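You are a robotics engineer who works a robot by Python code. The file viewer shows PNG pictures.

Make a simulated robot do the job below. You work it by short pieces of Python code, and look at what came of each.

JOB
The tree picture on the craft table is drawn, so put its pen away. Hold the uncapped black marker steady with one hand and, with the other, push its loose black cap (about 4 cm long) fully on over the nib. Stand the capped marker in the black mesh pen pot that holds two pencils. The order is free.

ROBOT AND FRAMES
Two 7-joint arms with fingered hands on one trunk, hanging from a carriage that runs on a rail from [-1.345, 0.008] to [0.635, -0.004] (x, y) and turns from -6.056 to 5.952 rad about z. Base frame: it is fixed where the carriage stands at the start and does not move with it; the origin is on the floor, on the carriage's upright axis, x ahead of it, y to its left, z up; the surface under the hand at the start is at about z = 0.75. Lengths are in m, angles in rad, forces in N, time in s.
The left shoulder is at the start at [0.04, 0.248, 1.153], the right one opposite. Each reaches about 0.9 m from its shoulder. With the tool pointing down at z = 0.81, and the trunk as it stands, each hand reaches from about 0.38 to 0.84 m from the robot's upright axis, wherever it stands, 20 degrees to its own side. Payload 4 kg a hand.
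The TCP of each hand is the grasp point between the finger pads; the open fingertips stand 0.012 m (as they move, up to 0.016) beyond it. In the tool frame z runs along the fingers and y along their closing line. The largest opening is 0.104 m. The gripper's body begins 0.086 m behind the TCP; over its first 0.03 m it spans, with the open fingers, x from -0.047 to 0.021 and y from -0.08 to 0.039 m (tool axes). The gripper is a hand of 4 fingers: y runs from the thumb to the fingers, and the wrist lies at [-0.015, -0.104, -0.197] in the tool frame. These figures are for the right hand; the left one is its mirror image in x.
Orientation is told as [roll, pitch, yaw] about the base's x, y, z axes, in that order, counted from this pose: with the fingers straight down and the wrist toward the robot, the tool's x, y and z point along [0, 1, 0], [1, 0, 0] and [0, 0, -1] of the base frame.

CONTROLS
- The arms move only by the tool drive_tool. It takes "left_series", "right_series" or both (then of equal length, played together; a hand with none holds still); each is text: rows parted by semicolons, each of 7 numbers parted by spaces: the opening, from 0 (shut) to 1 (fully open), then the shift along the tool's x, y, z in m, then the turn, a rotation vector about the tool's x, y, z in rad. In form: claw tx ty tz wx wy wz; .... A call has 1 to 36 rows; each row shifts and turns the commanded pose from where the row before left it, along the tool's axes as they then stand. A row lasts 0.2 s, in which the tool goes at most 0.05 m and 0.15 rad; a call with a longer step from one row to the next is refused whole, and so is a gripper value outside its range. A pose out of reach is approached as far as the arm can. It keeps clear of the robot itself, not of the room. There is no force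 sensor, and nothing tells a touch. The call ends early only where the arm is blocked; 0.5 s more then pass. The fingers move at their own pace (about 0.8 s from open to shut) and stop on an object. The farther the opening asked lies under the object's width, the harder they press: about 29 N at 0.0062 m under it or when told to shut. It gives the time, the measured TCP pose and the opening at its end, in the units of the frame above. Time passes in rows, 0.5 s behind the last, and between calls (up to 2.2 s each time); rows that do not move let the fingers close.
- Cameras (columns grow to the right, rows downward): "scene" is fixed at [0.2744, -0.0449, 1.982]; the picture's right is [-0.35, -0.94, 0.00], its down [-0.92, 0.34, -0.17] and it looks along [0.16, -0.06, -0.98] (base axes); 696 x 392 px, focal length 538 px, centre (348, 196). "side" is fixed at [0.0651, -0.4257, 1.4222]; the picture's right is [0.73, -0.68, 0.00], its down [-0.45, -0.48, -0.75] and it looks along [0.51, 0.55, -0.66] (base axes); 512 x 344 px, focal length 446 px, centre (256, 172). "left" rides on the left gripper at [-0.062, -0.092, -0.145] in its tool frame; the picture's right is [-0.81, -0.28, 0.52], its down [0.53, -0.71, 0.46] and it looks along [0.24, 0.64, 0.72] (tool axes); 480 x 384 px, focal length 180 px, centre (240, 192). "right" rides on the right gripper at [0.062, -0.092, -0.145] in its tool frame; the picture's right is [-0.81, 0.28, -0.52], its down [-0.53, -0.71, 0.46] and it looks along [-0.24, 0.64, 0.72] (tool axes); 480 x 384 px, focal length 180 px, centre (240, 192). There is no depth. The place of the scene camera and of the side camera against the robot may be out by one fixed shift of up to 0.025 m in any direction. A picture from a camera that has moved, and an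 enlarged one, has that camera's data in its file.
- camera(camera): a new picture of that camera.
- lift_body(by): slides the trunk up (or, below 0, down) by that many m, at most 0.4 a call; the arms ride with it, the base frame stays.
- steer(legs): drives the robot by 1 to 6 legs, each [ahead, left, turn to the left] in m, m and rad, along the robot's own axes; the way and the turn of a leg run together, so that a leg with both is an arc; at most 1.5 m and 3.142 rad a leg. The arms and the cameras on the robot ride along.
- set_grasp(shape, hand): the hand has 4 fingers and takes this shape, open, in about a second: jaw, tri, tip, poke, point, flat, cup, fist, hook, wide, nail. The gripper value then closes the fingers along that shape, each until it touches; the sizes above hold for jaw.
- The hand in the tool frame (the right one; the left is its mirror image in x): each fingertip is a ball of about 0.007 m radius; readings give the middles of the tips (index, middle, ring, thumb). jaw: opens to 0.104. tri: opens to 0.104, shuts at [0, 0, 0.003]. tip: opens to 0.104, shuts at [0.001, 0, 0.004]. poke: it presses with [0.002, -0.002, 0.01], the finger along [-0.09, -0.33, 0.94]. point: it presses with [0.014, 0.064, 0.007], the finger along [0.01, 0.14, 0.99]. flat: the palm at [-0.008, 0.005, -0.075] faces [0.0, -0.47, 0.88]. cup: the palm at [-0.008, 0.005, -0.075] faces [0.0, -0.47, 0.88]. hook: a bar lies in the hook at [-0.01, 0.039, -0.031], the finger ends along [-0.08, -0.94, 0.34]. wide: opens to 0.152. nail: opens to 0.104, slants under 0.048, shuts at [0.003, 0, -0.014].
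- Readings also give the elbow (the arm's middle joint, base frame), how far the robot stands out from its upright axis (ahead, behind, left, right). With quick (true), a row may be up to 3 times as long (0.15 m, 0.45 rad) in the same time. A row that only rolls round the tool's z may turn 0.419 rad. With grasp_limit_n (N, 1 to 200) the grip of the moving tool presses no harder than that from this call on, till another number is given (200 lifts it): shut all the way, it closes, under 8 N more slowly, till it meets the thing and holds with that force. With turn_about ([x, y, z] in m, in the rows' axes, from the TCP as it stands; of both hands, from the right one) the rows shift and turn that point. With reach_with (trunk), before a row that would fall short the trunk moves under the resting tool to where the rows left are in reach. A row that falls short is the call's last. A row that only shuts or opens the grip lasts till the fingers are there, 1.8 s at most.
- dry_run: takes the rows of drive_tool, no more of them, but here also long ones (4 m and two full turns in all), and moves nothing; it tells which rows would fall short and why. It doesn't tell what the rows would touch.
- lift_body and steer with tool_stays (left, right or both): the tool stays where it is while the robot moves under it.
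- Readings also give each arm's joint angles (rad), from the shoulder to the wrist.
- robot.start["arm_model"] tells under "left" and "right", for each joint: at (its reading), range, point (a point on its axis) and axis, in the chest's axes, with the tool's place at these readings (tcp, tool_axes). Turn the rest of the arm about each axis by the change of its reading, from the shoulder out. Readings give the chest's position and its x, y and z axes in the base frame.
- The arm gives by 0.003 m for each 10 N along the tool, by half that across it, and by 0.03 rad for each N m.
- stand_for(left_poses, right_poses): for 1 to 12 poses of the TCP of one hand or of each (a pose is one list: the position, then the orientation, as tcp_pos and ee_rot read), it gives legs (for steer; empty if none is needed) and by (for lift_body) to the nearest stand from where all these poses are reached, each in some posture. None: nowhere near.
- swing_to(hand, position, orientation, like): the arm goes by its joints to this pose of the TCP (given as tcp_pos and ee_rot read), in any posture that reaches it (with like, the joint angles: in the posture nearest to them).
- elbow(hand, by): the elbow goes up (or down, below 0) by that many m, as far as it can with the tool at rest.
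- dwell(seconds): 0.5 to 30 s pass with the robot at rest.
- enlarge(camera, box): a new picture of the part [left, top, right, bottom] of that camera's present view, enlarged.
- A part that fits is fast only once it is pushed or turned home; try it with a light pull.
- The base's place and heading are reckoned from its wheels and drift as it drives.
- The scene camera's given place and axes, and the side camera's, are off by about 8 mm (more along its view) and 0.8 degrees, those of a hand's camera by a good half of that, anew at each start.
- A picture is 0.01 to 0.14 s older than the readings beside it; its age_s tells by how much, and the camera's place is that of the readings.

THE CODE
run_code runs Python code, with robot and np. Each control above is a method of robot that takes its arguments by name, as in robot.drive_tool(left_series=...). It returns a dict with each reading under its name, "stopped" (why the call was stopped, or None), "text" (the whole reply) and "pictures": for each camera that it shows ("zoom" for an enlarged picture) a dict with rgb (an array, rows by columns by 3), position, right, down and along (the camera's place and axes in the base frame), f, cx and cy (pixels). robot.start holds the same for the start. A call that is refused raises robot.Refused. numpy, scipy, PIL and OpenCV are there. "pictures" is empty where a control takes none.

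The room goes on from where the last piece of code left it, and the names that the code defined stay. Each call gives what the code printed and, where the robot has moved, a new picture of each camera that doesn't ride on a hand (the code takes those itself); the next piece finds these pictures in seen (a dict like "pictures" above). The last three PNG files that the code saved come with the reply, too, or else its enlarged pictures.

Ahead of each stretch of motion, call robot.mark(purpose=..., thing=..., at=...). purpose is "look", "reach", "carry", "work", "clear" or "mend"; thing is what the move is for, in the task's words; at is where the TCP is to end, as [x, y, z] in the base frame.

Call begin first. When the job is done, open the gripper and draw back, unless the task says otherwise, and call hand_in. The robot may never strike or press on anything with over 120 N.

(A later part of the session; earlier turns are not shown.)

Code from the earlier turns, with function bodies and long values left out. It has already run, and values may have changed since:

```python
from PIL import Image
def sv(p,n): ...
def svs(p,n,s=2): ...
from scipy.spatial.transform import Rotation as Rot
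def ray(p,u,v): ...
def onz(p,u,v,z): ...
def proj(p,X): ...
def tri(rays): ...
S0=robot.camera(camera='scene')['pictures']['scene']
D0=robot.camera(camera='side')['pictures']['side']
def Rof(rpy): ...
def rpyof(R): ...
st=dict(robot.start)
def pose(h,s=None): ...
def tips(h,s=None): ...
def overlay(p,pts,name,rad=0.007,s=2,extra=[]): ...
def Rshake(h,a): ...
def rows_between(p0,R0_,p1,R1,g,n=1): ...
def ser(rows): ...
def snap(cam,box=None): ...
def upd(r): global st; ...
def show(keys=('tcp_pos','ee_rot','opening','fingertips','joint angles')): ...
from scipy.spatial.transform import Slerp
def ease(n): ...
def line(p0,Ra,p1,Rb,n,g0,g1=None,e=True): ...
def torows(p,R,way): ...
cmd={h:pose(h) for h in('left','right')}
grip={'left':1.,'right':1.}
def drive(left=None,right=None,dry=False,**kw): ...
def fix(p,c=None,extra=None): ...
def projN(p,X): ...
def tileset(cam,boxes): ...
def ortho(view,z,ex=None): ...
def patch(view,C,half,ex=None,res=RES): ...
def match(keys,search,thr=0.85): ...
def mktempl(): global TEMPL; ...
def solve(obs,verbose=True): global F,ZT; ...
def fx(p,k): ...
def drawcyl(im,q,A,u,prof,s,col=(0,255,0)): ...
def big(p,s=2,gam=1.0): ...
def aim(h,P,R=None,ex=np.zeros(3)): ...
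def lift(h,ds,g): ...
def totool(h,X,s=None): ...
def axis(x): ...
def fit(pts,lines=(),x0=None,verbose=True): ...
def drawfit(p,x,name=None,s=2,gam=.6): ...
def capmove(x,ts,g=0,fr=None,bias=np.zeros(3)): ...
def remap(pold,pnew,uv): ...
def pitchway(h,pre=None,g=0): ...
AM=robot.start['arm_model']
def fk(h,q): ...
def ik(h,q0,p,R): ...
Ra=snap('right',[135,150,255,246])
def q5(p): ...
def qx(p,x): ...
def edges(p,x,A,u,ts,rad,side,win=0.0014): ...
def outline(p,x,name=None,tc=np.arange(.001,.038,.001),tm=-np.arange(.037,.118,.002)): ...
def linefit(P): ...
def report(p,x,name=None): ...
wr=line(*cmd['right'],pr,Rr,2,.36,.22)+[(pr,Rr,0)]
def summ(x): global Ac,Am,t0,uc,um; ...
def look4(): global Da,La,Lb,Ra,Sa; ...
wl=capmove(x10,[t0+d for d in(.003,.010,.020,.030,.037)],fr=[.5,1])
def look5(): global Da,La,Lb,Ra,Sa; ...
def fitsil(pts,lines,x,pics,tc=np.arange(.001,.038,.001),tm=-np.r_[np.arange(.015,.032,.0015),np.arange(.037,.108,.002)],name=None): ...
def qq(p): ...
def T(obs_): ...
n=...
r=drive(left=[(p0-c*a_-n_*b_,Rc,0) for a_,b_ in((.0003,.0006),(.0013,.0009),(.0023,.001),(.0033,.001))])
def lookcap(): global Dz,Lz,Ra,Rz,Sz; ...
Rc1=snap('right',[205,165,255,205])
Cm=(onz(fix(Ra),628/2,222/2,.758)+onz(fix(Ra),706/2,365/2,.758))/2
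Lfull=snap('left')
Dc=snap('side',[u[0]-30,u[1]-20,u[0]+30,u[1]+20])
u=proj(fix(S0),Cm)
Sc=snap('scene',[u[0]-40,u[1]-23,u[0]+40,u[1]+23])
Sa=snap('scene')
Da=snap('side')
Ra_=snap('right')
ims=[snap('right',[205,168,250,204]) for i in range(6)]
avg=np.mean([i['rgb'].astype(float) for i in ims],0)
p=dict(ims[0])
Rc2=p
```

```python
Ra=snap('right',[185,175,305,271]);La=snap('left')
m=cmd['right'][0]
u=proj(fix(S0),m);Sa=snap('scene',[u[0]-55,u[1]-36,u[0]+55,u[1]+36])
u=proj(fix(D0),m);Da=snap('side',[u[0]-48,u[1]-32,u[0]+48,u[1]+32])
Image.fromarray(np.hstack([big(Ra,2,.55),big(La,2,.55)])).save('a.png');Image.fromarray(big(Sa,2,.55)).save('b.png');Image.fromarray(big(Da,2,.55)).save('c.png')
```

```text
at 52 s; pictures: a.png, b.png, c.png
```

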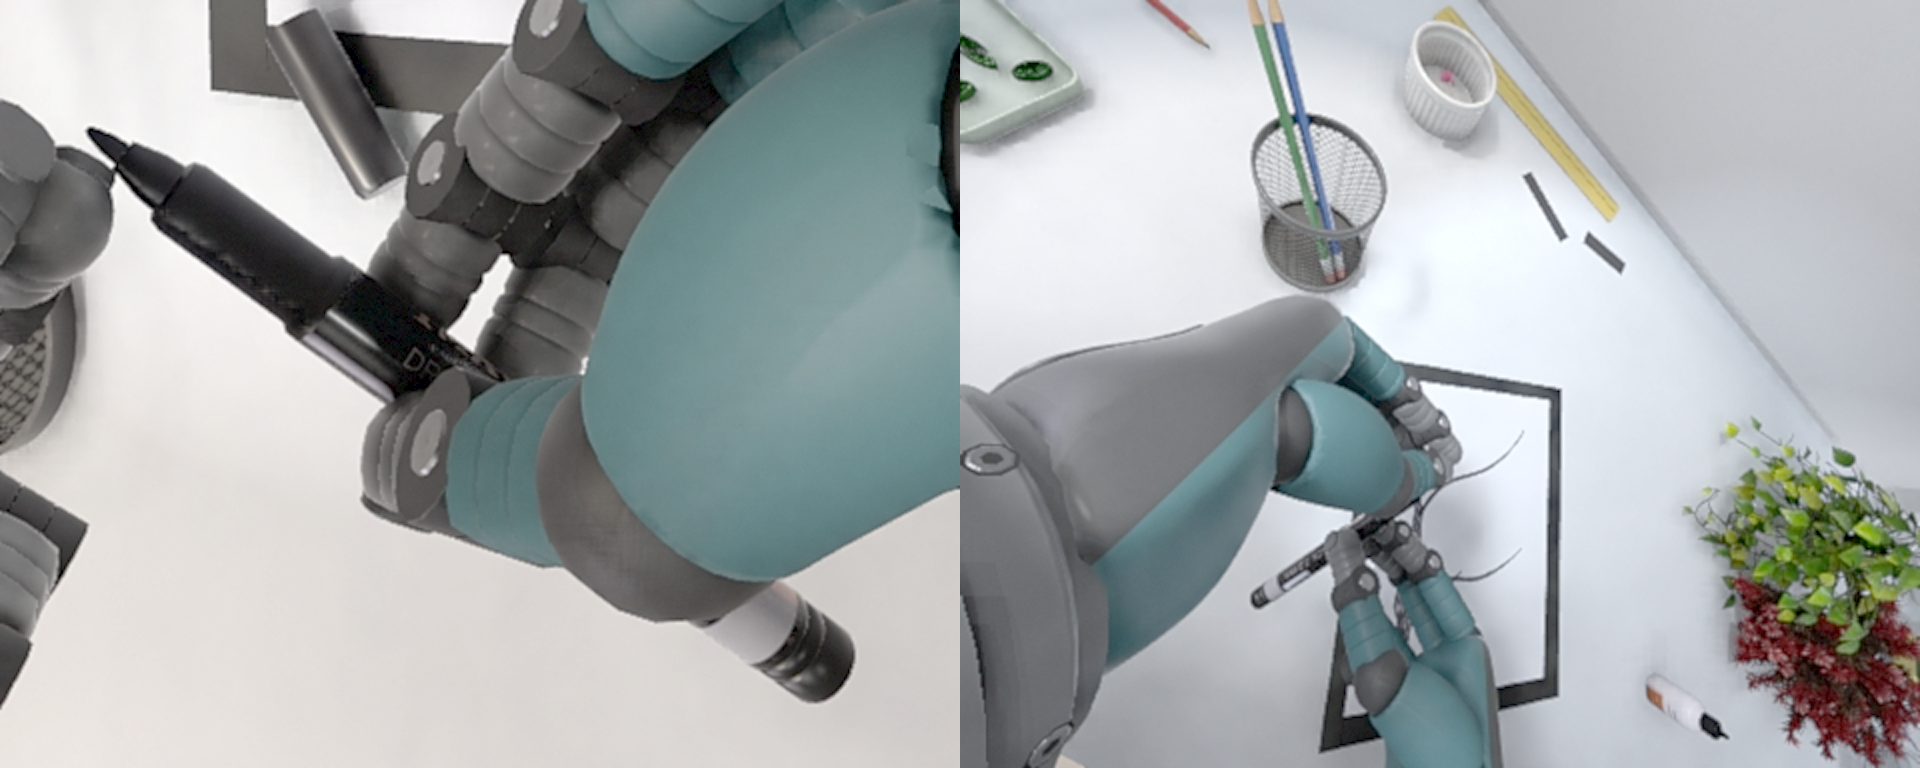

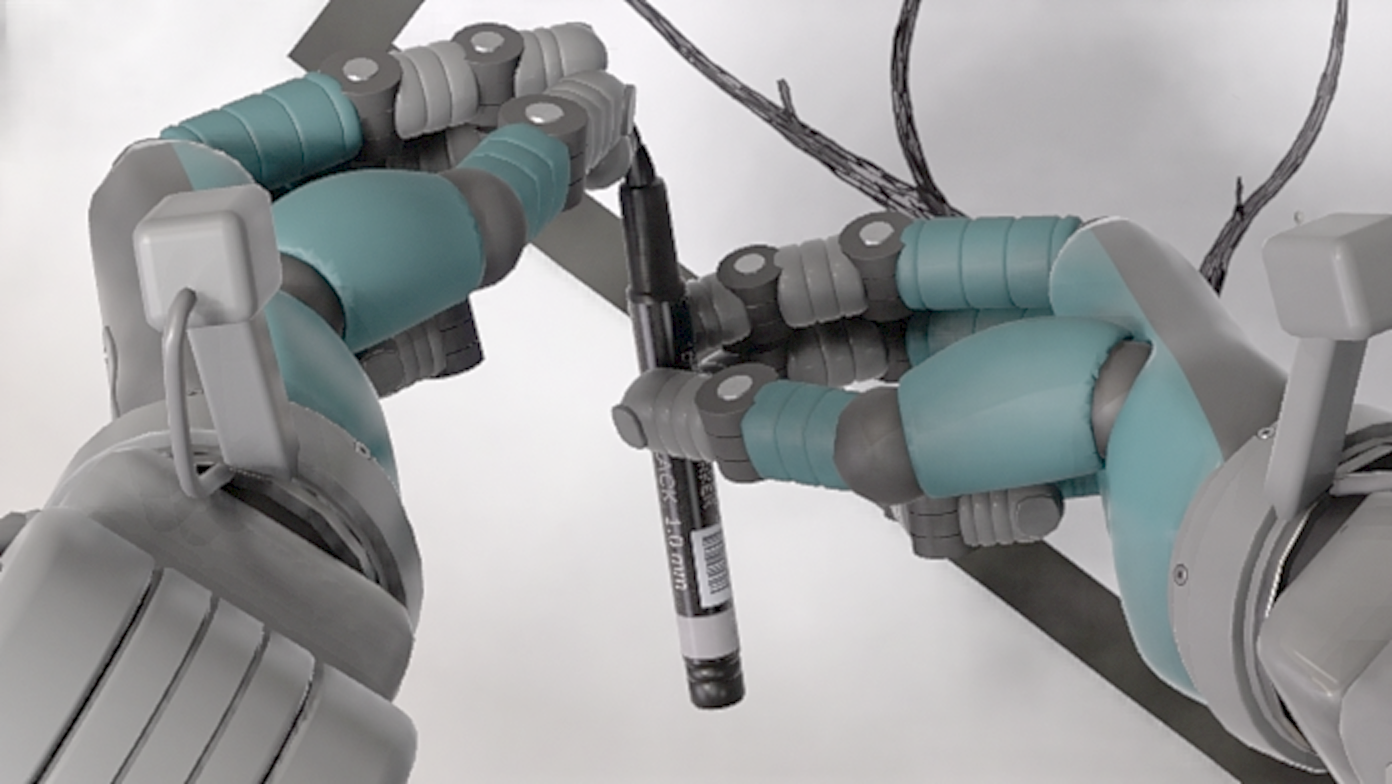

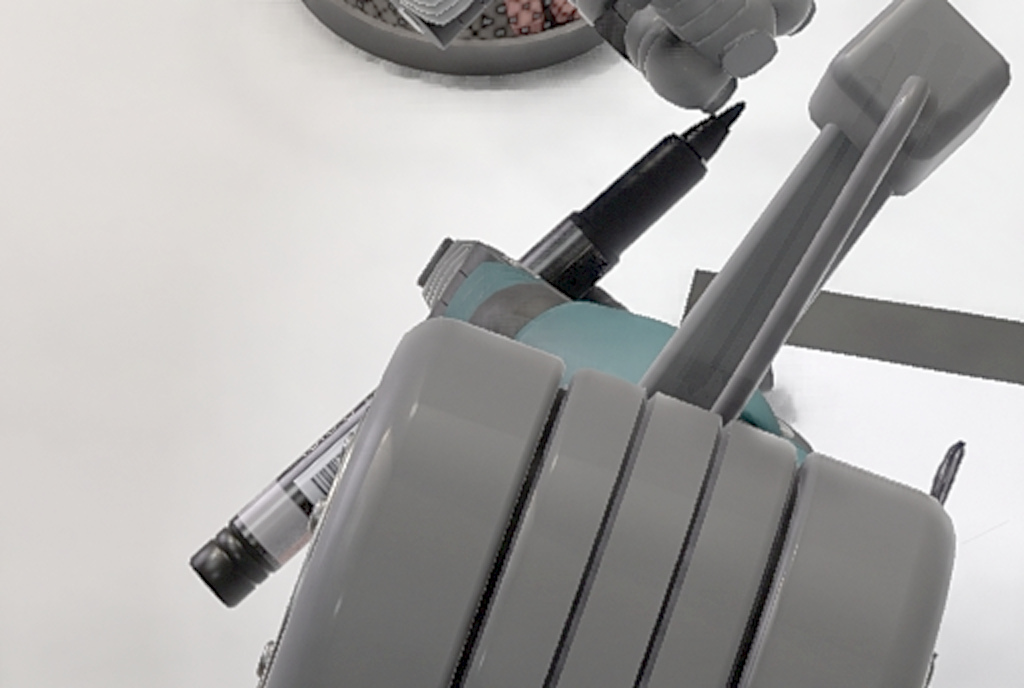

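```python
def T(*a):
    X,e=tri([ray(fix(p),u/2,v/2) for p,u,v in a]);return X,e
nib,e=T((Ra,88,128),(Da,744,103));print(nib,e,totool('right',nib))
nk,e=T((Ra,172,188),(Da,691,152),(Sa,644,186));print(nk,e,totool('right',nk))
tail,e=T((Ra,826,668),(Da,211,583),(Sa,718,700));print(tail,e,totool('right',tail))
um=(nk-tail)/np.linalg.norm(nk-tail);print(np.linalg.norm(nib-tail),um,pose('right')[1].T@um)
for t in (0.0,):
    a,b=totool('right',nk),totool('right',tail);print('at x=0',a+(b-a)*(0-a[0])/(b[0]-a[0]))
print(tips('left')-nib)
# cap on table
q=fix(Rc2);A=onz(q,352/2,215/2,.7585);B=onz(q,598/2,648/2,.758);print(A,B,np.linalg.norm(A-B))
Cc=(A+B)/2;dc=(A-B);dc[2]=0;dc/=np.linalg.norm(dc);print(Cc,dc,np.degrees(np.arctan2(-dc[0],dc[1])))
```

```text
[ 0.5261 -0.0767  0.8999] [0.0008 0.0008] [ 0.0553 -0.0078 -0.0136]
[ 0.5266 -0.0653  0.8802] [0.0013 0.001  0.0004] [0.0431 0.0027 0.0024]
[ 0.4341 -0.0459  0.8273] [0.0016 0.0005 0.0013] [-0.0646 -0.008   0.0037]
0.12113504845415668 [ 0.8538 -0.1799  0.4886] [ 0.9951  0.0986 -0.0122]
at x=0 [ 0.     -0.0016  0.0029]
[[ 0.0247  0.0164 -0.0029]
 [ 0.0078  0.0191 -0.0115]
 [-0.0232  0.0677  0.0166]
 [ 0.0129  0.0142 -0.0026]]
[ 0.591  -0.0346  0.7585] [ 0.5531 -0.0197  0.758 ] 0.040750668725876786
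[ 0.5721 -0.0271  0.7582] [ 0.9303 -0.3667  0.    ] -111.51346455877501
at 52 s; pictures: none, as the robot has not moved
```

```python
print(AM['left']['range'],AM['right']['range'])
mt=pose('right')[1].T@um
def align(a,b):
    w=np.cross(a,b);s=np.linalg.norm(w);return Rot.from_rotvec(w/s*np.arctan2(s,a@b)).as_matrix()
RR=Rshake('right',np.radians(35))@align(mt,np.array([1.,0,0]))
PR=np.array([0.50,-0.12,0.91])
yaw=np.arctan2(-dc[0],dc[1]);RL=Rof([0,0,yaw])
PLh=np.r_[Cc[:2]-dc*0.002,0.815]
print('angles',np.linalg.norm(Rot.from_matrix(RR@cmd['right'][1].T).as_rotvec()),np.linalg.norm(Rot.from_matrix(RL@cmd['left'][1].T).as_rotvec()))
n=18
def bez(P,R0,R1,n,g0,g1,lag=0):
    s=ease(n);sl=Slerp([0,1],Rot.from_matrix([R0,R1]));out=[]
    from math import comb
    k=len(P)-1
    for u in s:
        u=min(u,1);p=sum(comb(k,i)*u**i*(1-u)**(k-i)*np.array(P[i]) for i in range(k+1))
        v=np.clip((u-lag)/(1-lag),0,1)
        out.append((p,sl(v).as_matrix(),g0+(g1-g0)*np.clip((u-.25)/.5,0,1)))
    return out
wl=bez([cmd['left'][0],cmd['left'][0]+[0,.05,.03],PLh+[0,0,.07],PLh],cmd['left'][1],RL,n,0,0.30)
wr=bez([cmd['right'][0],cmd['right'][0]+[-.02,-.05,0],PR+[0,0,-.01],PR],cmd['right'][1],RR,n,0,0)
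r=drive(left=wl,right=wr,dry=True);print(r['text'])
ql=np.array(st['left_joint angles']);qr=np.array(st['right_joint angles'])
for i in range(n):
    ql,e1=ik('left',ql,*wl[i][:2]);qr,e2=ik('right',qr,*wr[i][:2])
    nb=wr[i][0]+wr[i][1]@(np.array([.0555,.004,.002]))
    if i%2==1 or i<3: print(i,ql.round(2),round(e1,3),qr.round(2),round(e2,3),'nib-left tcp',np.linalg.norm(nb-wl[i][0]).round(3),fk('left',ql)[2][3].round(3))
```

```text
[[-1.15192, 2.96706], [-0.40143, 2.56563], [-2.56563, 2.56563], [0.03491, 2.51327], [-2.86234, 2.86234], [-2.00713, 2.00713], [-3.00197, 3.00197]] [[-1.15192, 2.96706], [-0.40143, 2.56563], [-2.56563, 2.56563], [0.03491, 2.51327], [-2.86234, 2.86234], [-2.00713, 2.00713], [-3.00197, 3.00197]]
Traceback (most recent call last):
  File "code66", line 8, in <module>
    PLh=np.r_[Cc[:2]-dc*0.002,0.815]
              ~~~~~~^~~~~~~~~
ValueError: operands could not be broadcast together with shapes (2,) (3,)
at 52 s; pictures: none, as the robot has not moved
```

```python
PLh=np.r_[(Cc-dc*0.002)[:2],0.815]
print('angles',np.linalg.norm(Rot.from_matrix(RR@cmd['right'][1].T).as_rotvec()),np.linalg.norm(Rot.from_matrix(RL@cmd['left'][1].T).as_rotvec()))
n=14
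from math import comb
def bez(P,R0,R1,n,g0,g1,lag=0):
    s=ease(n);sl=Slerp([0,1],Rot.from_matrix([R0,R1]));out=[]
    k=len(P)-1
    for u in s:
        u=min(u,1);p=sum(comb(k,i)*u**i*(1-u)**(k-i)*np.array(P[i]) for i in range(k+1))
        v=np.clip((u-lag)/(1-lag),0,1)
        out.append((p,sl(v).as_matrix(),g0+(g1-g0)*np.clip((u-.25)/.5,0,1)))
    return out
wl=bez([cmd['left'][0],cmd['left'][0]+[0,.05,.03],PLh+[0,0,.07],PLh],cmd['left'][1],RL,n,0,0.30)
wr=bez([cmd['right'][0],cmd['right'][0]+[-.02,-.05,0],PR+[0,0,-.01],PR],cmd['right'][1],RR,n,0,0)
r=drive(left=wl,right=wr,dry=True);print(r['text'])
ql=np.array(st['left_joint angles']);qr=np.array(st['right_joint angles'])
for i in range(n):
    ql,e1=ik('left',ql,*wl[i][:2]);qr,e2=ik('right',qr,*wr[i][:2])
    nb=wr[i][0]+wr[i][1]@(np.array([.0555,.004,.002]))
    if i%2==1 or i<3: print(i,ql.round(2),round(e1,3),qr.round(2),round(e2,3),'nib-left tcp',np.linalg.norm(nb-wl[i][0]).round(3),fk('left',ql)[2][3].round(3))
```

```text
angles 1.1367712776783123 3.0095520788470425
every row is in reach
left fingertips at the last pose, as now bent (base frame): [[0.56, -0.028, 0.81], [0.579, -0.029, 0.812], [0.596, -0.03, 0.877], [0.57, -0.025, 0.812]]
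right fingertips at the last pose, as now bent (base frame): [[0.51, -0.124, 0.921], [0.509, -0.126, 0.903], [0.446, -0.156, 0.885], [0.497, -0.109, 0.911]]
0 [ 0.63  0.32 -0.81  1.92  0.47 -1.4   2.13] 0.0 [-0.04  0.22 -0.27  2.21  0.41 -1.3   1.97] 0.0 nib-left tcp 0.028 [0.243 0.328 0.911]
1 [ 0.64  0.37 -0.81  1.93  0.55 -1.31  1.97] 0.0 [-0.08  0.23 -0.27  2.24  0.36 -1.25  1.97] 0.0 nib-left tcp 0.041 [0.243 0.346 0.918]
2 [ 0.66  0.43 -0.81  1.91  0.66 -1.21  1.76] 0.0 [-0.13  0.24 -0.27  2.27  0.3  -1.19  1.96] 0.0 nib-left tcp 0.055 [0.244 0.364 0.927]
3 [ 0.7   0.48 -0.82  1.87  0.8  -1.1   1.49] 0.0 [-0.17  0.25 -0.27  2.3   0.22 -1.11  1.95] 0.0 nib-left tcp 0.068 [0.247 0.378 0.938]
5 [ 0.77  0.49 -0.83  1.7   1.16 -1.    0.76] 0.0 [-0.25  0.23 -0.28  2.32  0.02 -0.94  1.95] 0.0 nib-left tcp 0.093 [0.262 0.382 0.955]
7 [ 0.86  0.39 -0.84  1.45  1.43 -1.11  0.  ] 0.0 [-0.32  0.17 -0.29  2.31 -0.21 -0.75  1.96] 0.0 nib-left tcp 0.117 [0.287 0.352 0.967]
9 [ 0.96  0.27 -0.88  1.2   1.53 -1.29 -0.6 ] 0.0 [-0.38  0.06 -0.28  2.27 -0.44 -0.54  1.97] 0.0 nib-left tcp 0.144 [0.312 0.313 0.985]
11 [ 1.03  0.18 -0.95  1.04  1.53 -1.4  -1.03] 0.0 [-0.42 -0.09 -0.24  2.22 -0.64 -0.32  1.97] 0.0 nib-left tcp 0.17 [0.326 0.281 1.001]
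13 [ 1.06  0.13 -1.01  0.97  1.5  -1.45 -1.29] 0.0 [-0.46 -0.23 -0.19  2.17 -0.76 -0.13  1.94] 0.0 nib-left tcp 0.189 [0.331 0.265 1.008]
at 52 s; pictures: scene, side
```

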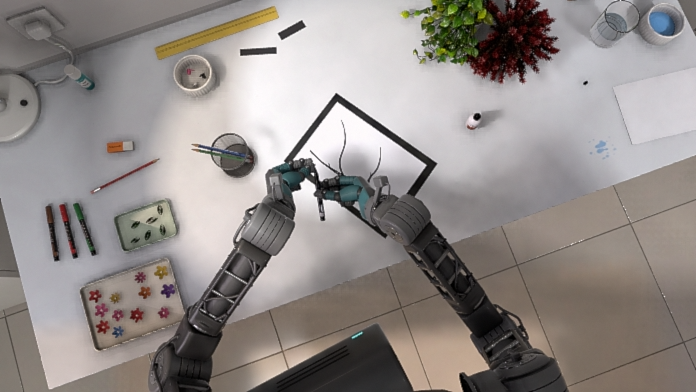

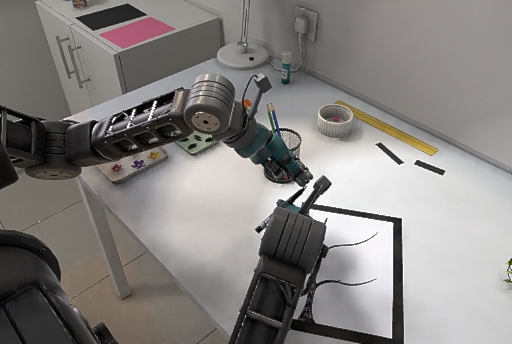

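```python
def trap(n,r=3):
    v=np.minimum(1,np.minimum((np.arange(n)+1)/r,(n-np.arange(n))/r));return np.cumsum(v)/v.sum()
def bez(P,R0,R1,n,g0,g1,gw=(.25,.75),r=3):
    s=trap(n,r);sl=Slerp([0,1],Rot.from_matrix([R0,R1]));out=[];k=len(P)-1
    for u in s:
        u=min(u,1);p=sum(comb(k,i)*u**i*(1-u)**(k-i)*np.array(P[i]) for i in range(k+1))
        out.append((p,sl(u).as_matrix(),g0+(g1-g0)*float(np.clip((u-gw[0])/(gw[1]-gw[0]),0,1))))
    return out
def spheres(h,p,R,op=0.01):
    m=-1 if h=='left' else 1;w=op/2+.007
    L=[(.009,w,.003,.008),(-.009,w,.003,.008),(0,-w,.003,.008),(.009,w+.012,-.022,.01),(-.009,w+.012,-.022,.01),(0,-w-.008,-.02,.01),
       (.01,.035,-.05,.012),(-.01,.035,-.05,.012),(-.028,.03,-.05,.012),(-.03,0,-.062,.011),(.003,-.03,-.045,.013),(.003,-.042,-.075,.018),
       (.005,.015,-.09,.018),(-.03,.015,-.09,.018),(0,-.05,-.11,.024),(-.025,-.035,-.11,.024),(-.012,-.01,-.11,.025),(-.015,-.065,-.15,.042),(-.015,-.104,-.197,.056),(.062,-.092,-.145,.02),(.04,-.092,-.16,.012)]
    return [(p+R@np.array([m*a,b,c]),r) for a,b,c,r in L]
POT=np.array([0.645,0.095])
def dseg(X,a,b):
    a=np.array(a);b=np.array(b);t=np.clip((X-a)@(b-a)/((b-a)@(b-a)),0,1);return np.linalg.norm(X-a-t*(b-a))
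def dpot(X):
    rr=np.linalg.norm(X[:2]-POT);return np.hypot(max(rr-.042,0),max(X[2]-.846,0))
def clear(wl,wr,mk=True):
    for i,(a,b) in enumerate(zip(wl,wr)):
        SL=spheres('left',a[0],a[1],max(.01,a[2]*.104));SR=spheres('right',b[0],b[1],max(.01,b[2]*.104))
        m0=b[0]+b[1]@(mc+mt*.055);m1=b[0]+b[1]@(mc-mt*.066)
        print(i,'hands %.3f marker %.3f | L pot %.3f pencil %.3f table %.3f | R pot %.3f pencil %.3f table %.3f'%(min(np.linalg.norm(x-y)-r-s for x,r in SL for y,s in SR),min(dseg(x,m0,m1)-r-.0055 for x,r in SL),
          *[v for S in (SL,SR) for v in (min(dpot(x)-r for x,r in S),min(dseg(x,(0.633,0.064,.755),(0.665,0.165,0.897))-r-.008 for x,r in S),min(x[2]-r-.751 for x,r in S))]))
mc=np.array([0,-.0016,.0029])
RR=Rshake('right',np.radians(32))@align(mt,np.array([1.,0,0]));PR=np.array([0.51,-0.13,0.91])
n=23
wl=bez([cmd['left'][0],cmd['left'][0]+[-.01,.08,.04],PLh+[0,0,.07],PLh],cmd['left'][1],RL,n,0,0.30,gw=(.4,.9))
wr=bez([cmd['right'][0],cmd['right'][0]+[-.02,-.06,0],PR+[0,0,-.01],PR],cmd['right'][1],RR,13,0,0);wr+=[wr[-1]]*(n-13)
clear(wl,wr)
print(np.abs(np.array(torows(*cmd['left'],wl))[:,4:]).max(),np.linalg.norm(np.array(torows(*cmd['left'],wl))[:,4:],axis=1).max())
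print(drive(left=wl,right=wr,dry=True)['text'])
```

```text
0 hands 0.041 marker 0.010 | L pot 0.097 pencil 0.149 table 0.130 | R pot 0.169 pencil 0.197 table 0.071
1 hands 0.051 marker 0.020 | L pot 0.093 pencil 0.145 table 0.133 | R pot 0.179 pencil 0.205 table 0.072
2 hands 0.060 marker 0.039 | L pot 0.089 pencil 0.140 table 0.137 | R pot 0.190 pencil 0.217 table 0.074
3 hands 0.068 marker 0.057 | L pot 0.084 pencil 0.134 table 0.140 | R pot 0.199 pencil 0.226 table 0.079
4 hands 0.076 marker 0.071 | L pot 0.080 pencil 0.128 table 0.142 | R pot 0.206 pencil 0.233 table 0.084
5 hands 0.082 marker 0.082 | L pot 0.077 pencil 0.122 table 0.143 | R pot 0.210 pencil 0.238 table 0.090
6 hands 0.087 marker 0.091 | L pot 0.075 pencil 0.116 table 0.143 | R pot 0.212 pencil 0.243 table 0.096
7 hands 0.091 marker 0.096 | L pot 0.074 pencil 0.111 table 0.142 | R pot 0.213 pencil 0.247 table 0.103
8 hands 0.093 marker 0.098 | L pot 0.074 pencil 0.109 table 0.141 | R pot 0.213 pencil 0.251 table 0.109
9 hands 0.091 marker 0.098 | L pot 0.074 pencil 0.109 table 0.138 | R pot 0.214 pencil 0.252 table 0.109
10 hands 0.089 marker 0.097 | L pot 0.076 pencil 0.111 table 0.134 | R pot 0.213 pencil 0.253 table 0.095
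11 hands 0.088 marker 0.096 | L pot 0.077 pencil 0.112 table 0.130 | R pot 0.214 pencil 0.254 table 0.085
12 hands 0.088 marker 0.095 | L pot 0.078 pencil 0.105 table 0.125 | R pot 0.214 pencil 0.254 table 0.080
13 hands 0.087 marker 0.093 | L pot 0.077 pencil 0.099 table 0.120 | R pot 0.214 pencil 0.254 table 0.080
14 hands 0.087 marker 0.091 | L pot 0.076 pencil 0.096 table 0.114 | R pot 0.214 pencil 0.254 table 0.080
15 hands 0.084 marker 0.088 | L pot 0.077 pencil 0.092 table 0.106 | R pot 0.214 pencil 0.254 table 0.080
16 hands 0.080 marker 0.084 | L pot 0.073 pencil 0.088 table 0.097 | R pot 0.214 pencil 0.254 table 0.080
17 hands 0.075 marker 0.079 | L pot 0.068 pencil 0.086 table 0.089 | R pot 0.214 pencil 0.254 table 0.080
18 hands 0.070 marker 0.074 | L pot 0.064 pencil 0.086 table 0.080 | R pot 0.214 pencil 0.254 table 0.080
19 hands 0.066 marker 0.069 | L pot 0.061 pencil 0.088 table 0.071 | R pot 0.214 pencil 0.254 table 0.080
20 hands 0.065 marker 0.066 | L pot 0.060 pencil 0.090 table 0.062 | R pot 0.214 pencil 0.254 table 0.080
21 hands 0.066 marker 0.064 | L pot 0.058 pencil 0.091 table 0.056 | R pot 0.214 pencil 0.254 table 0.080
22 hands 0.067 marker 0.063 | L pot 0.057 pencil 0.089 table 0.053 | R pot 0.214 pencil 0.254 table 0.080
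0.12519686692854803 0.14331200375462141
every row is in reach
left fingertips at the last pose, as now bent (base frame): [[0.56, -0.028, 0.81], [0.579, -0.029, 0.812], [0.596, -0.03, 0.877], [0.57, -0.025, 0.812]]
right fingertips at the last pose, as now bent (base frame): [[0.519, -0.135, 0.921], [0.519, -0.136, 0.903], [0.454, -0.163, 0.885], [0.508, -0.118, 0.911]]
at 52 s; pictures: scene, side
```

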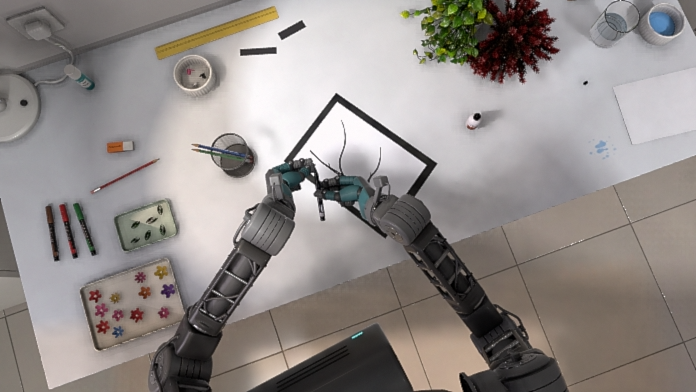

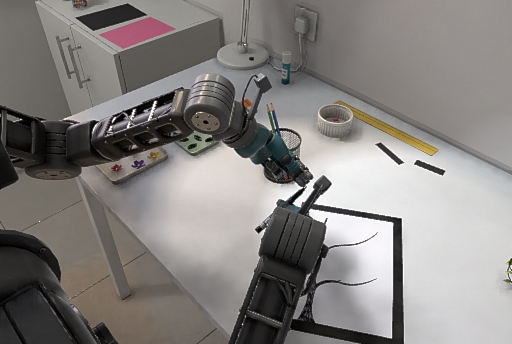

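```python
PLh=np.r_[(Cc-dc*0.002)[:2],0.797]
wl=bez([cmd['left'][0],cmd['left'][0]+[-.01,.08,.04],PLh+[0,0,.08],PLh],cmd['left'][1],RL,n,0,0.30,gw=(.4,.9))
robot.mark(purpose='mend',thing='fallen black cap',at=[float(v) for v in PLh])
r=drive(left=wl,right=wr);show()
print(st['left_elbow'],st['right_elbow'],st['chest position'])
La=snap('left');Ra=snap('right')
Image.fromarray(np.hstack([big(La,2,.7),big(Ra,2,.7)])).save('a.png')
print(proj(fix(La),Cc),proj(fix(Ra),Cc))
```

```text
left pos [ 0.5718 -0.025   0.7956] err [ 0.0016  0.0014 -0.0014] roterr [ 0.0039  0.0017 -0.0017] open 0.0123
right pos [ 0.5101 -0.1291  0.911 ] err [0.0001 0.0009 0.001 ] roterr [0.0043 0.0022 0.0007] open 0.0062
t 56.8 stopped None
t 56.8 stopped None
  left tcp_pos [0.5718, -0.025, 0.7956]
  left ee_rot [-0.003, 0.003, -1.948]
  left opening 0.0123
  left fingertips [[-0.0074, 0.0023, -0.0014], [0.0103, -0.0035, -0.0068], [0.0256, -0.0068, -0.0543], [0.0001, 0.0095, -0.0073]]
  left joint angles [1.056, 0.119, -1.038, 0.922, 1.518, -1.421, -1.333]
  right tcp_pos [0.5101, -0.1291, 0.911]
  right ee_rot [1.559, -0.094, -1.011]
  right opening 0.0062
  right fingertips [[0.0085, 0.0093, 0.0035], [-0.0089, 0.0089, 0.0026], [-0.0259, -0.0037, -0.0663], [-0.0002, -0.0117, 0.0015]]
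  right joint angles [-0.34, 0.08, -0.339, 2.15, -1.229, -0.456, 2.618]
[0.3321, 0.2593, 1.0053] [-0.042, -0.2622, 0.8369] [-0.0004, -0.0001, 1.1532]
[253.8806 244.128 ] [273.0217 340.4529]
at 57 s; pictures: scene, side, a.png
```

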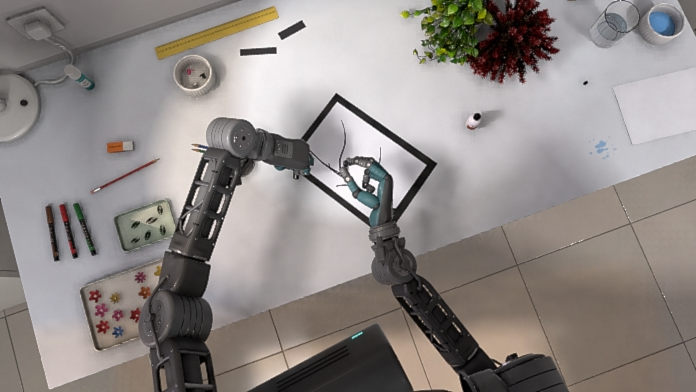

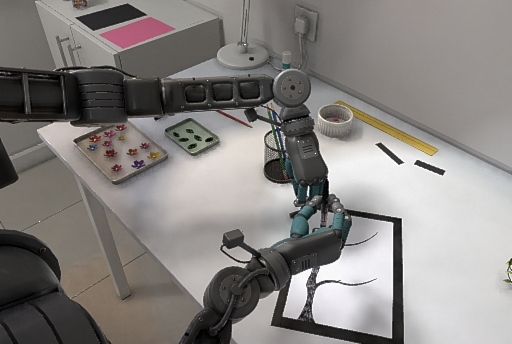

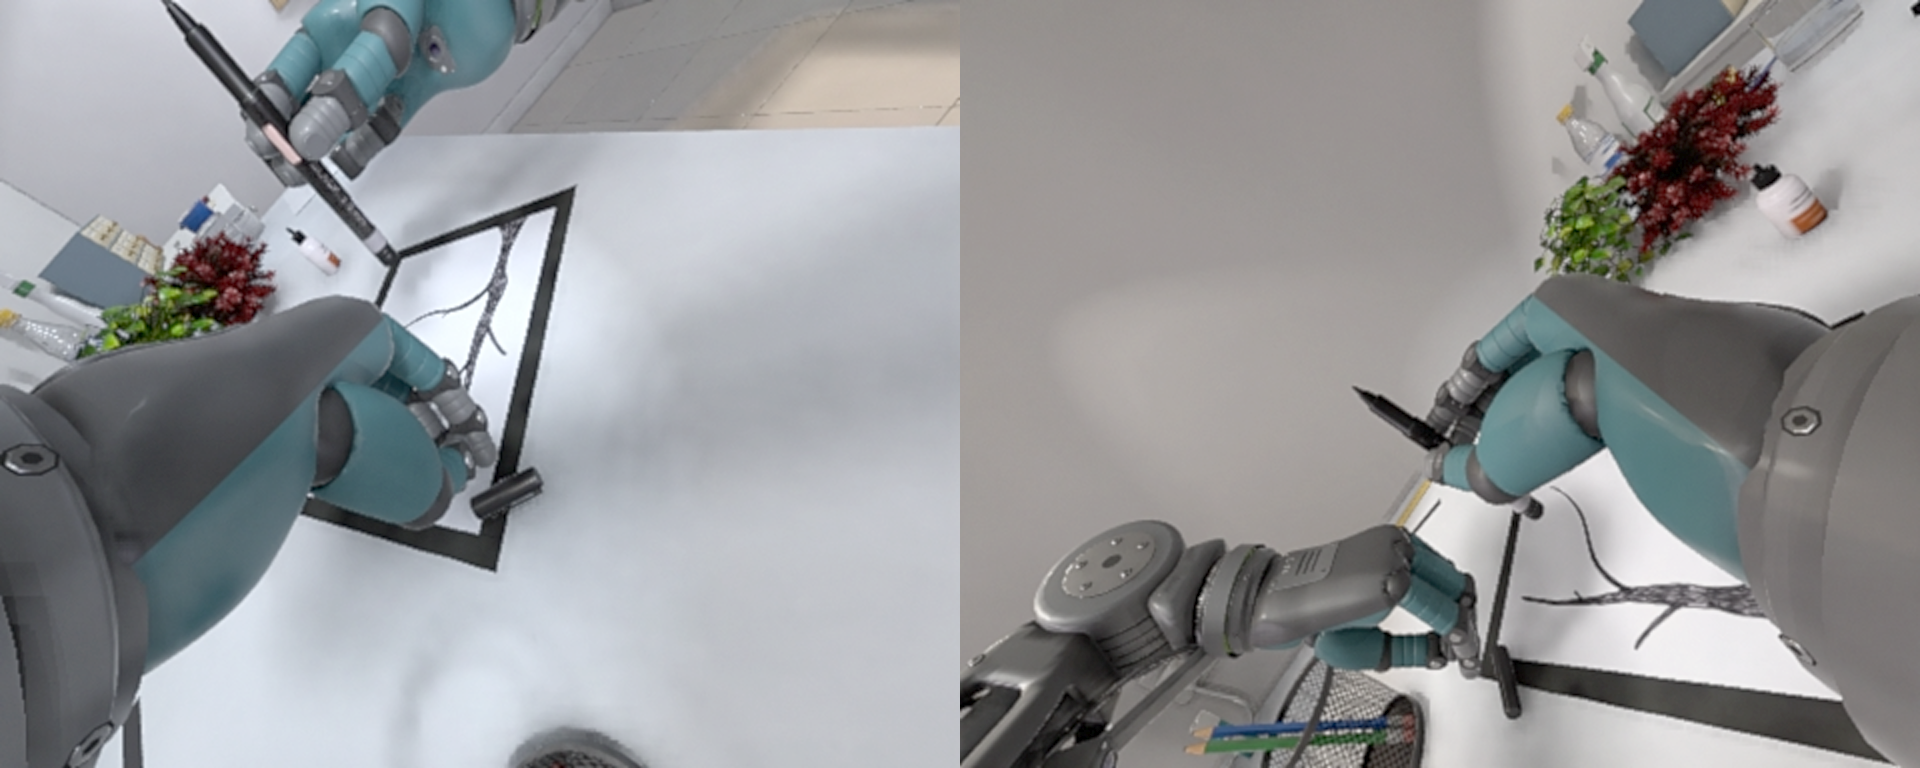

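```python
Lz=snap('left',[195,175,275,239]);u=proj(fix(Ra),pose('left')[0]);Rz=snap('right',[u[0]-50,u[1]-40,u[0]+30,u[1]+24])
Lm=snap('left',[70,0,220,120]);Rm=snap('right',[165,175,285,271])
Image.fromarray(np.hstack([big(Lz,2,.6),big(Rz,2,.6)])).save('a.png');Image.fromarray(np.hstack([big(Lm,2,.6),big(Rm,2,.6)])).save('b.png')
u=proj(fix(S0),PR);Sa=snap('scene',[u[0]-60,u[1]-36,u[0]+50,u[1]+36]);Image.fromarray(big(Sa,2,.6)).save('c.png')
```

```text
at 61 s; pictures: a.png, b.png, c.png
```

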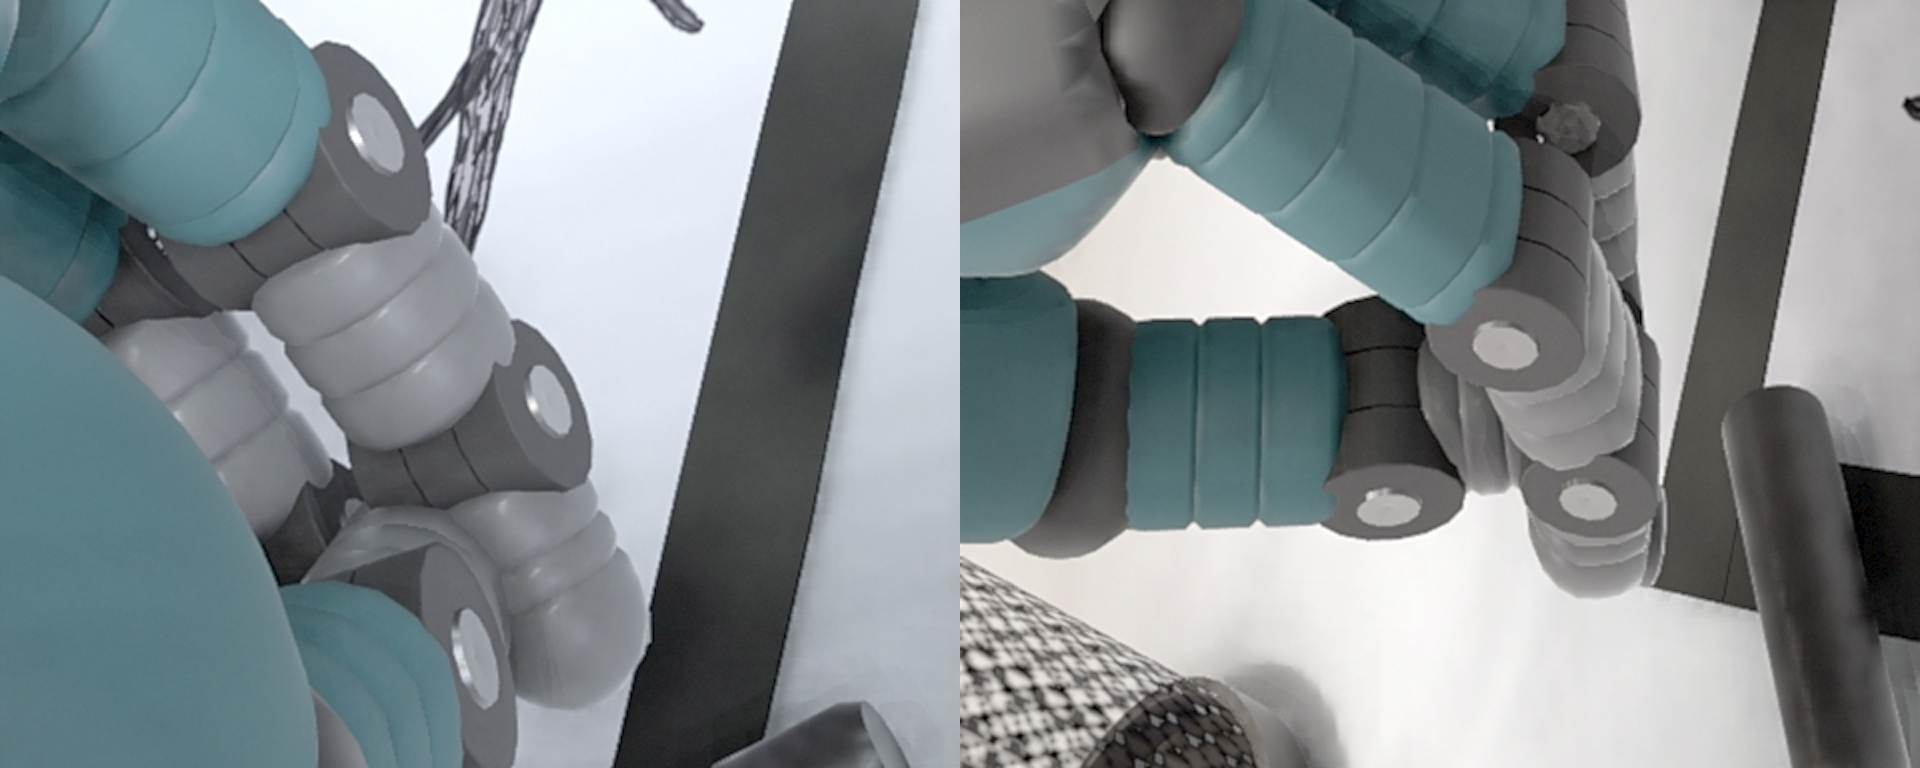

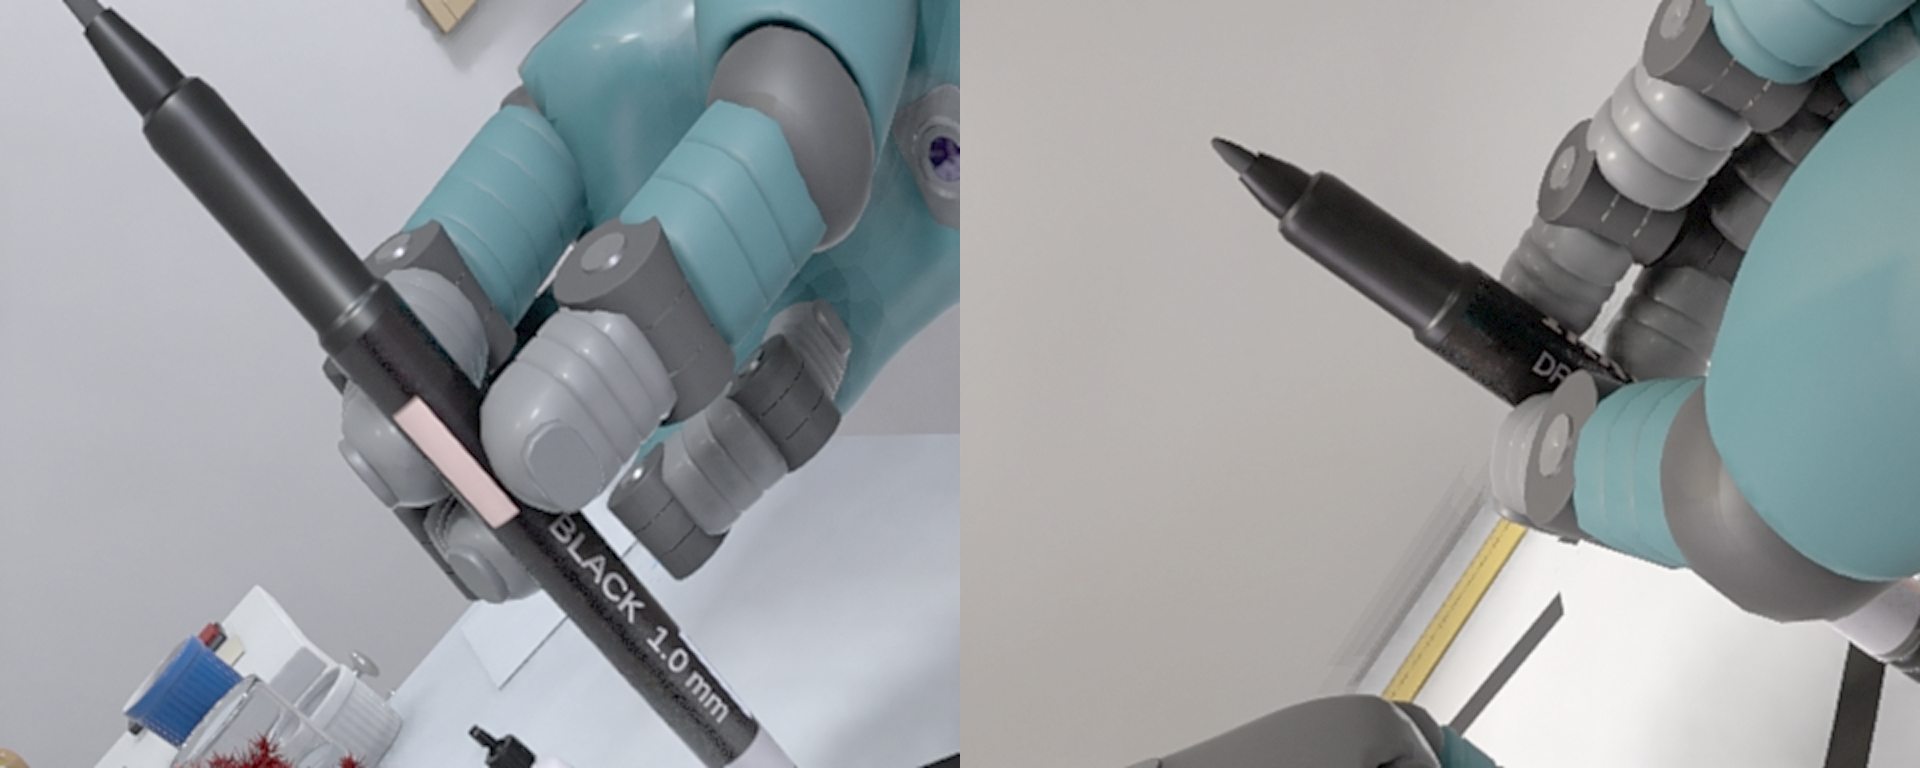

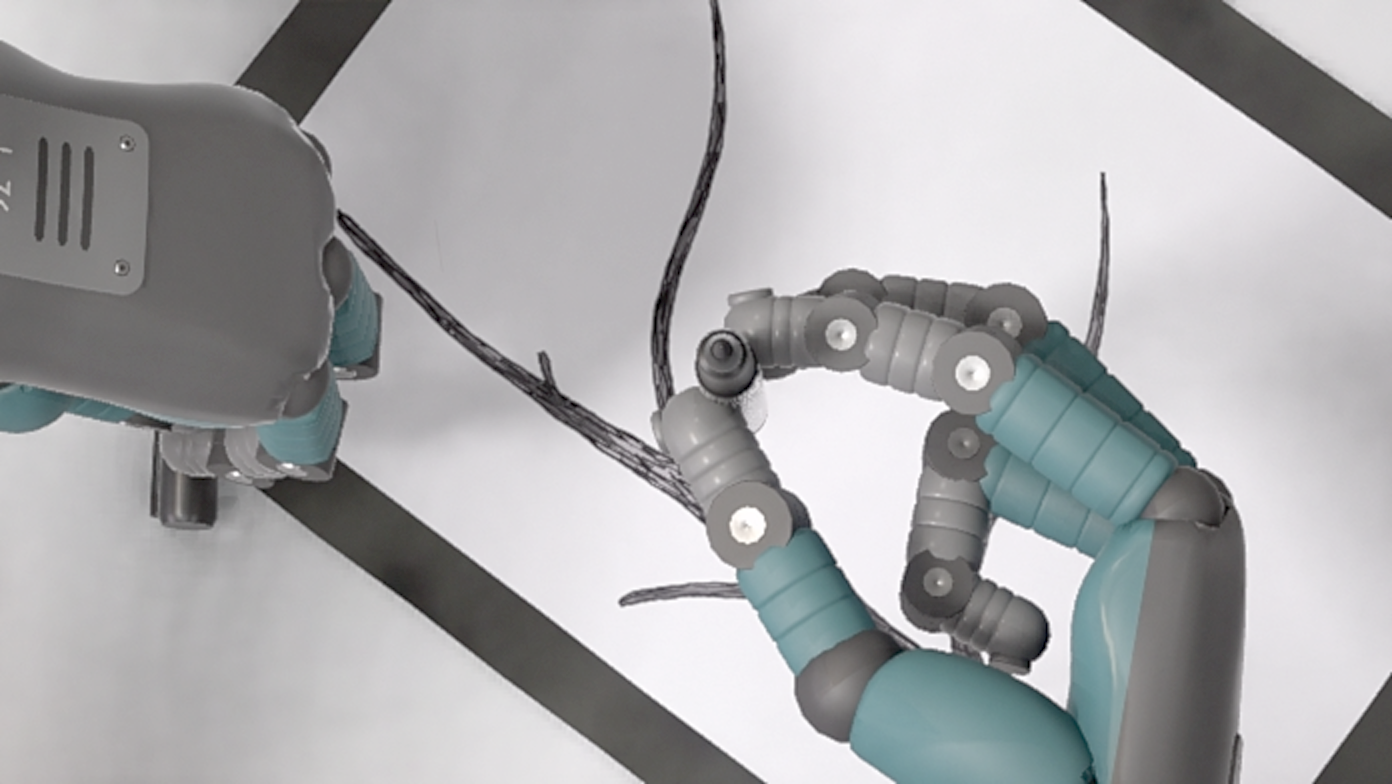

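```python
r=robot.camera(camera='left');print(r['text'])
Lc=snap('left',[228,224,280,266]);u=proj(fix(Ra),Cc);Rc=snap('right',[u[0]-28,u[1]-22,u[0]+28,u[1]+23])
Image.fromarray(np.hstack([big(Lc,2,.5),big(Rc,2,.5)])).save('a.png')
u=proj(fix(D0),Cc);Dc=snap('side',[u[0]-30,u[1]-20,u[0]+30,u[1]+20]);Image.fromarray(big(Dc,2,.5)).save('b.png')
```

```text
taken
at 64 s; pictures: a.png, b.png
```

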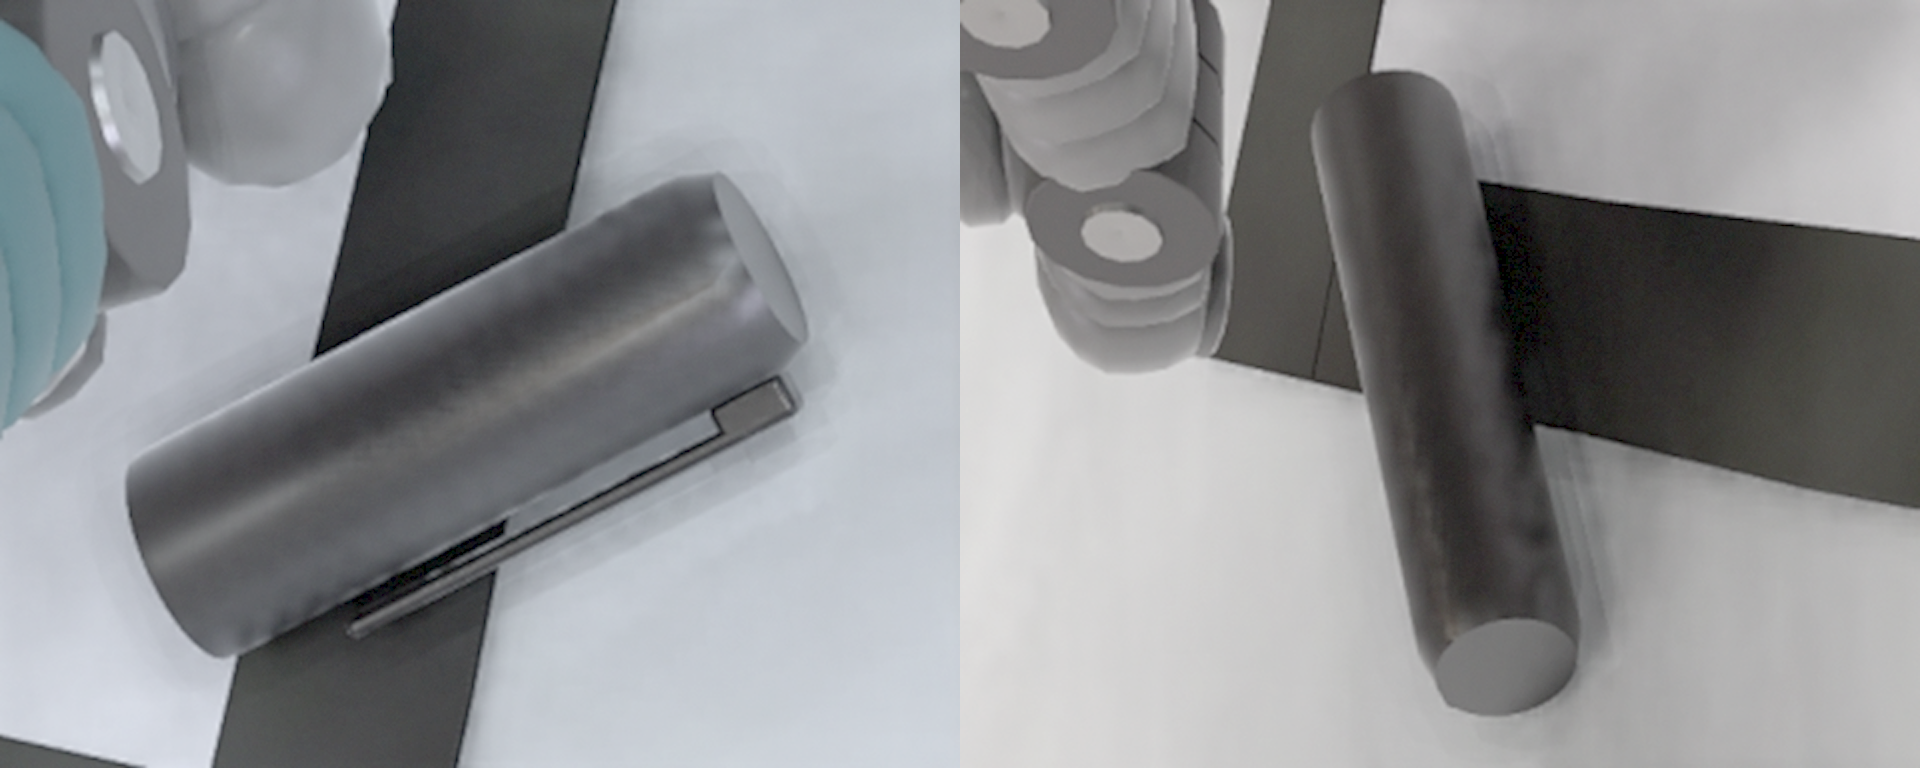

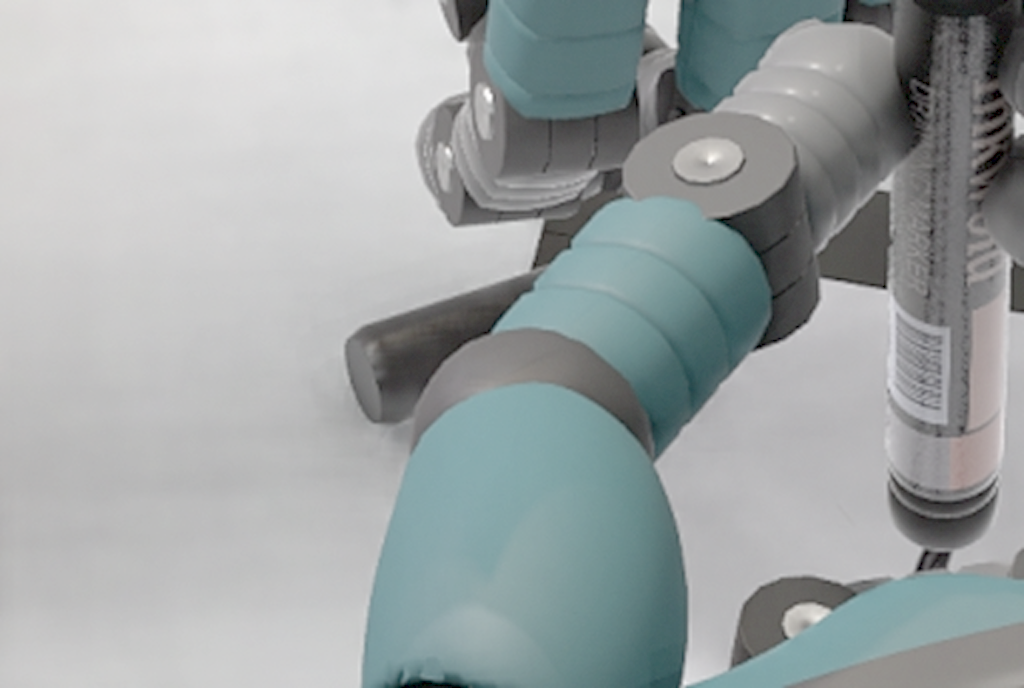

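```python
robot.mark(purpose='mend',thing='fallen black cap',at=[float(v) for v in PLh])
r=upd(robot.set_grasp(shape='tri',hand='left'));show();grip['left']=1
La=snap('left');Image.fromarray(big(La,2,.7)).save('a.png')
```

```text
t 65.2 stopped None
  left tcp_pos [0.5717, -0.0249, 0.7958]
  left ee_rot [-0.003, 0.003, -1.946]
  left opening 0.0974
  left fingertips [[-0.0079, 0.0553, 0.0041], [0.0082, 0.0592, 0.004], [0.0256, -0.0068, -0.0543], [-0.0008, -0.0591, 0.0026]]
  left joint angles [1.056, 0.119, -1.038, 0.923, 1.518, -1.421, -1.33]
  right tcp_pos [0.5101, -0.1291, 0.911]
  right ee_rot [1.559, -0.094, -1.011]
  right opening 0.0064
  right fingertips [[0.0095, 0.0097, 0.0043], [-0.0095, 0.0087, 0.0028], [-0.0259, -0.0037, -0.0663], [0.0003, -0.0116, 0.0026]]
  right joint angles [-0.34, 0.08, -0.339, 2.15, -1.229, -0.456, 2.618]
at 65 s; pictures: scene, side, a.png
```

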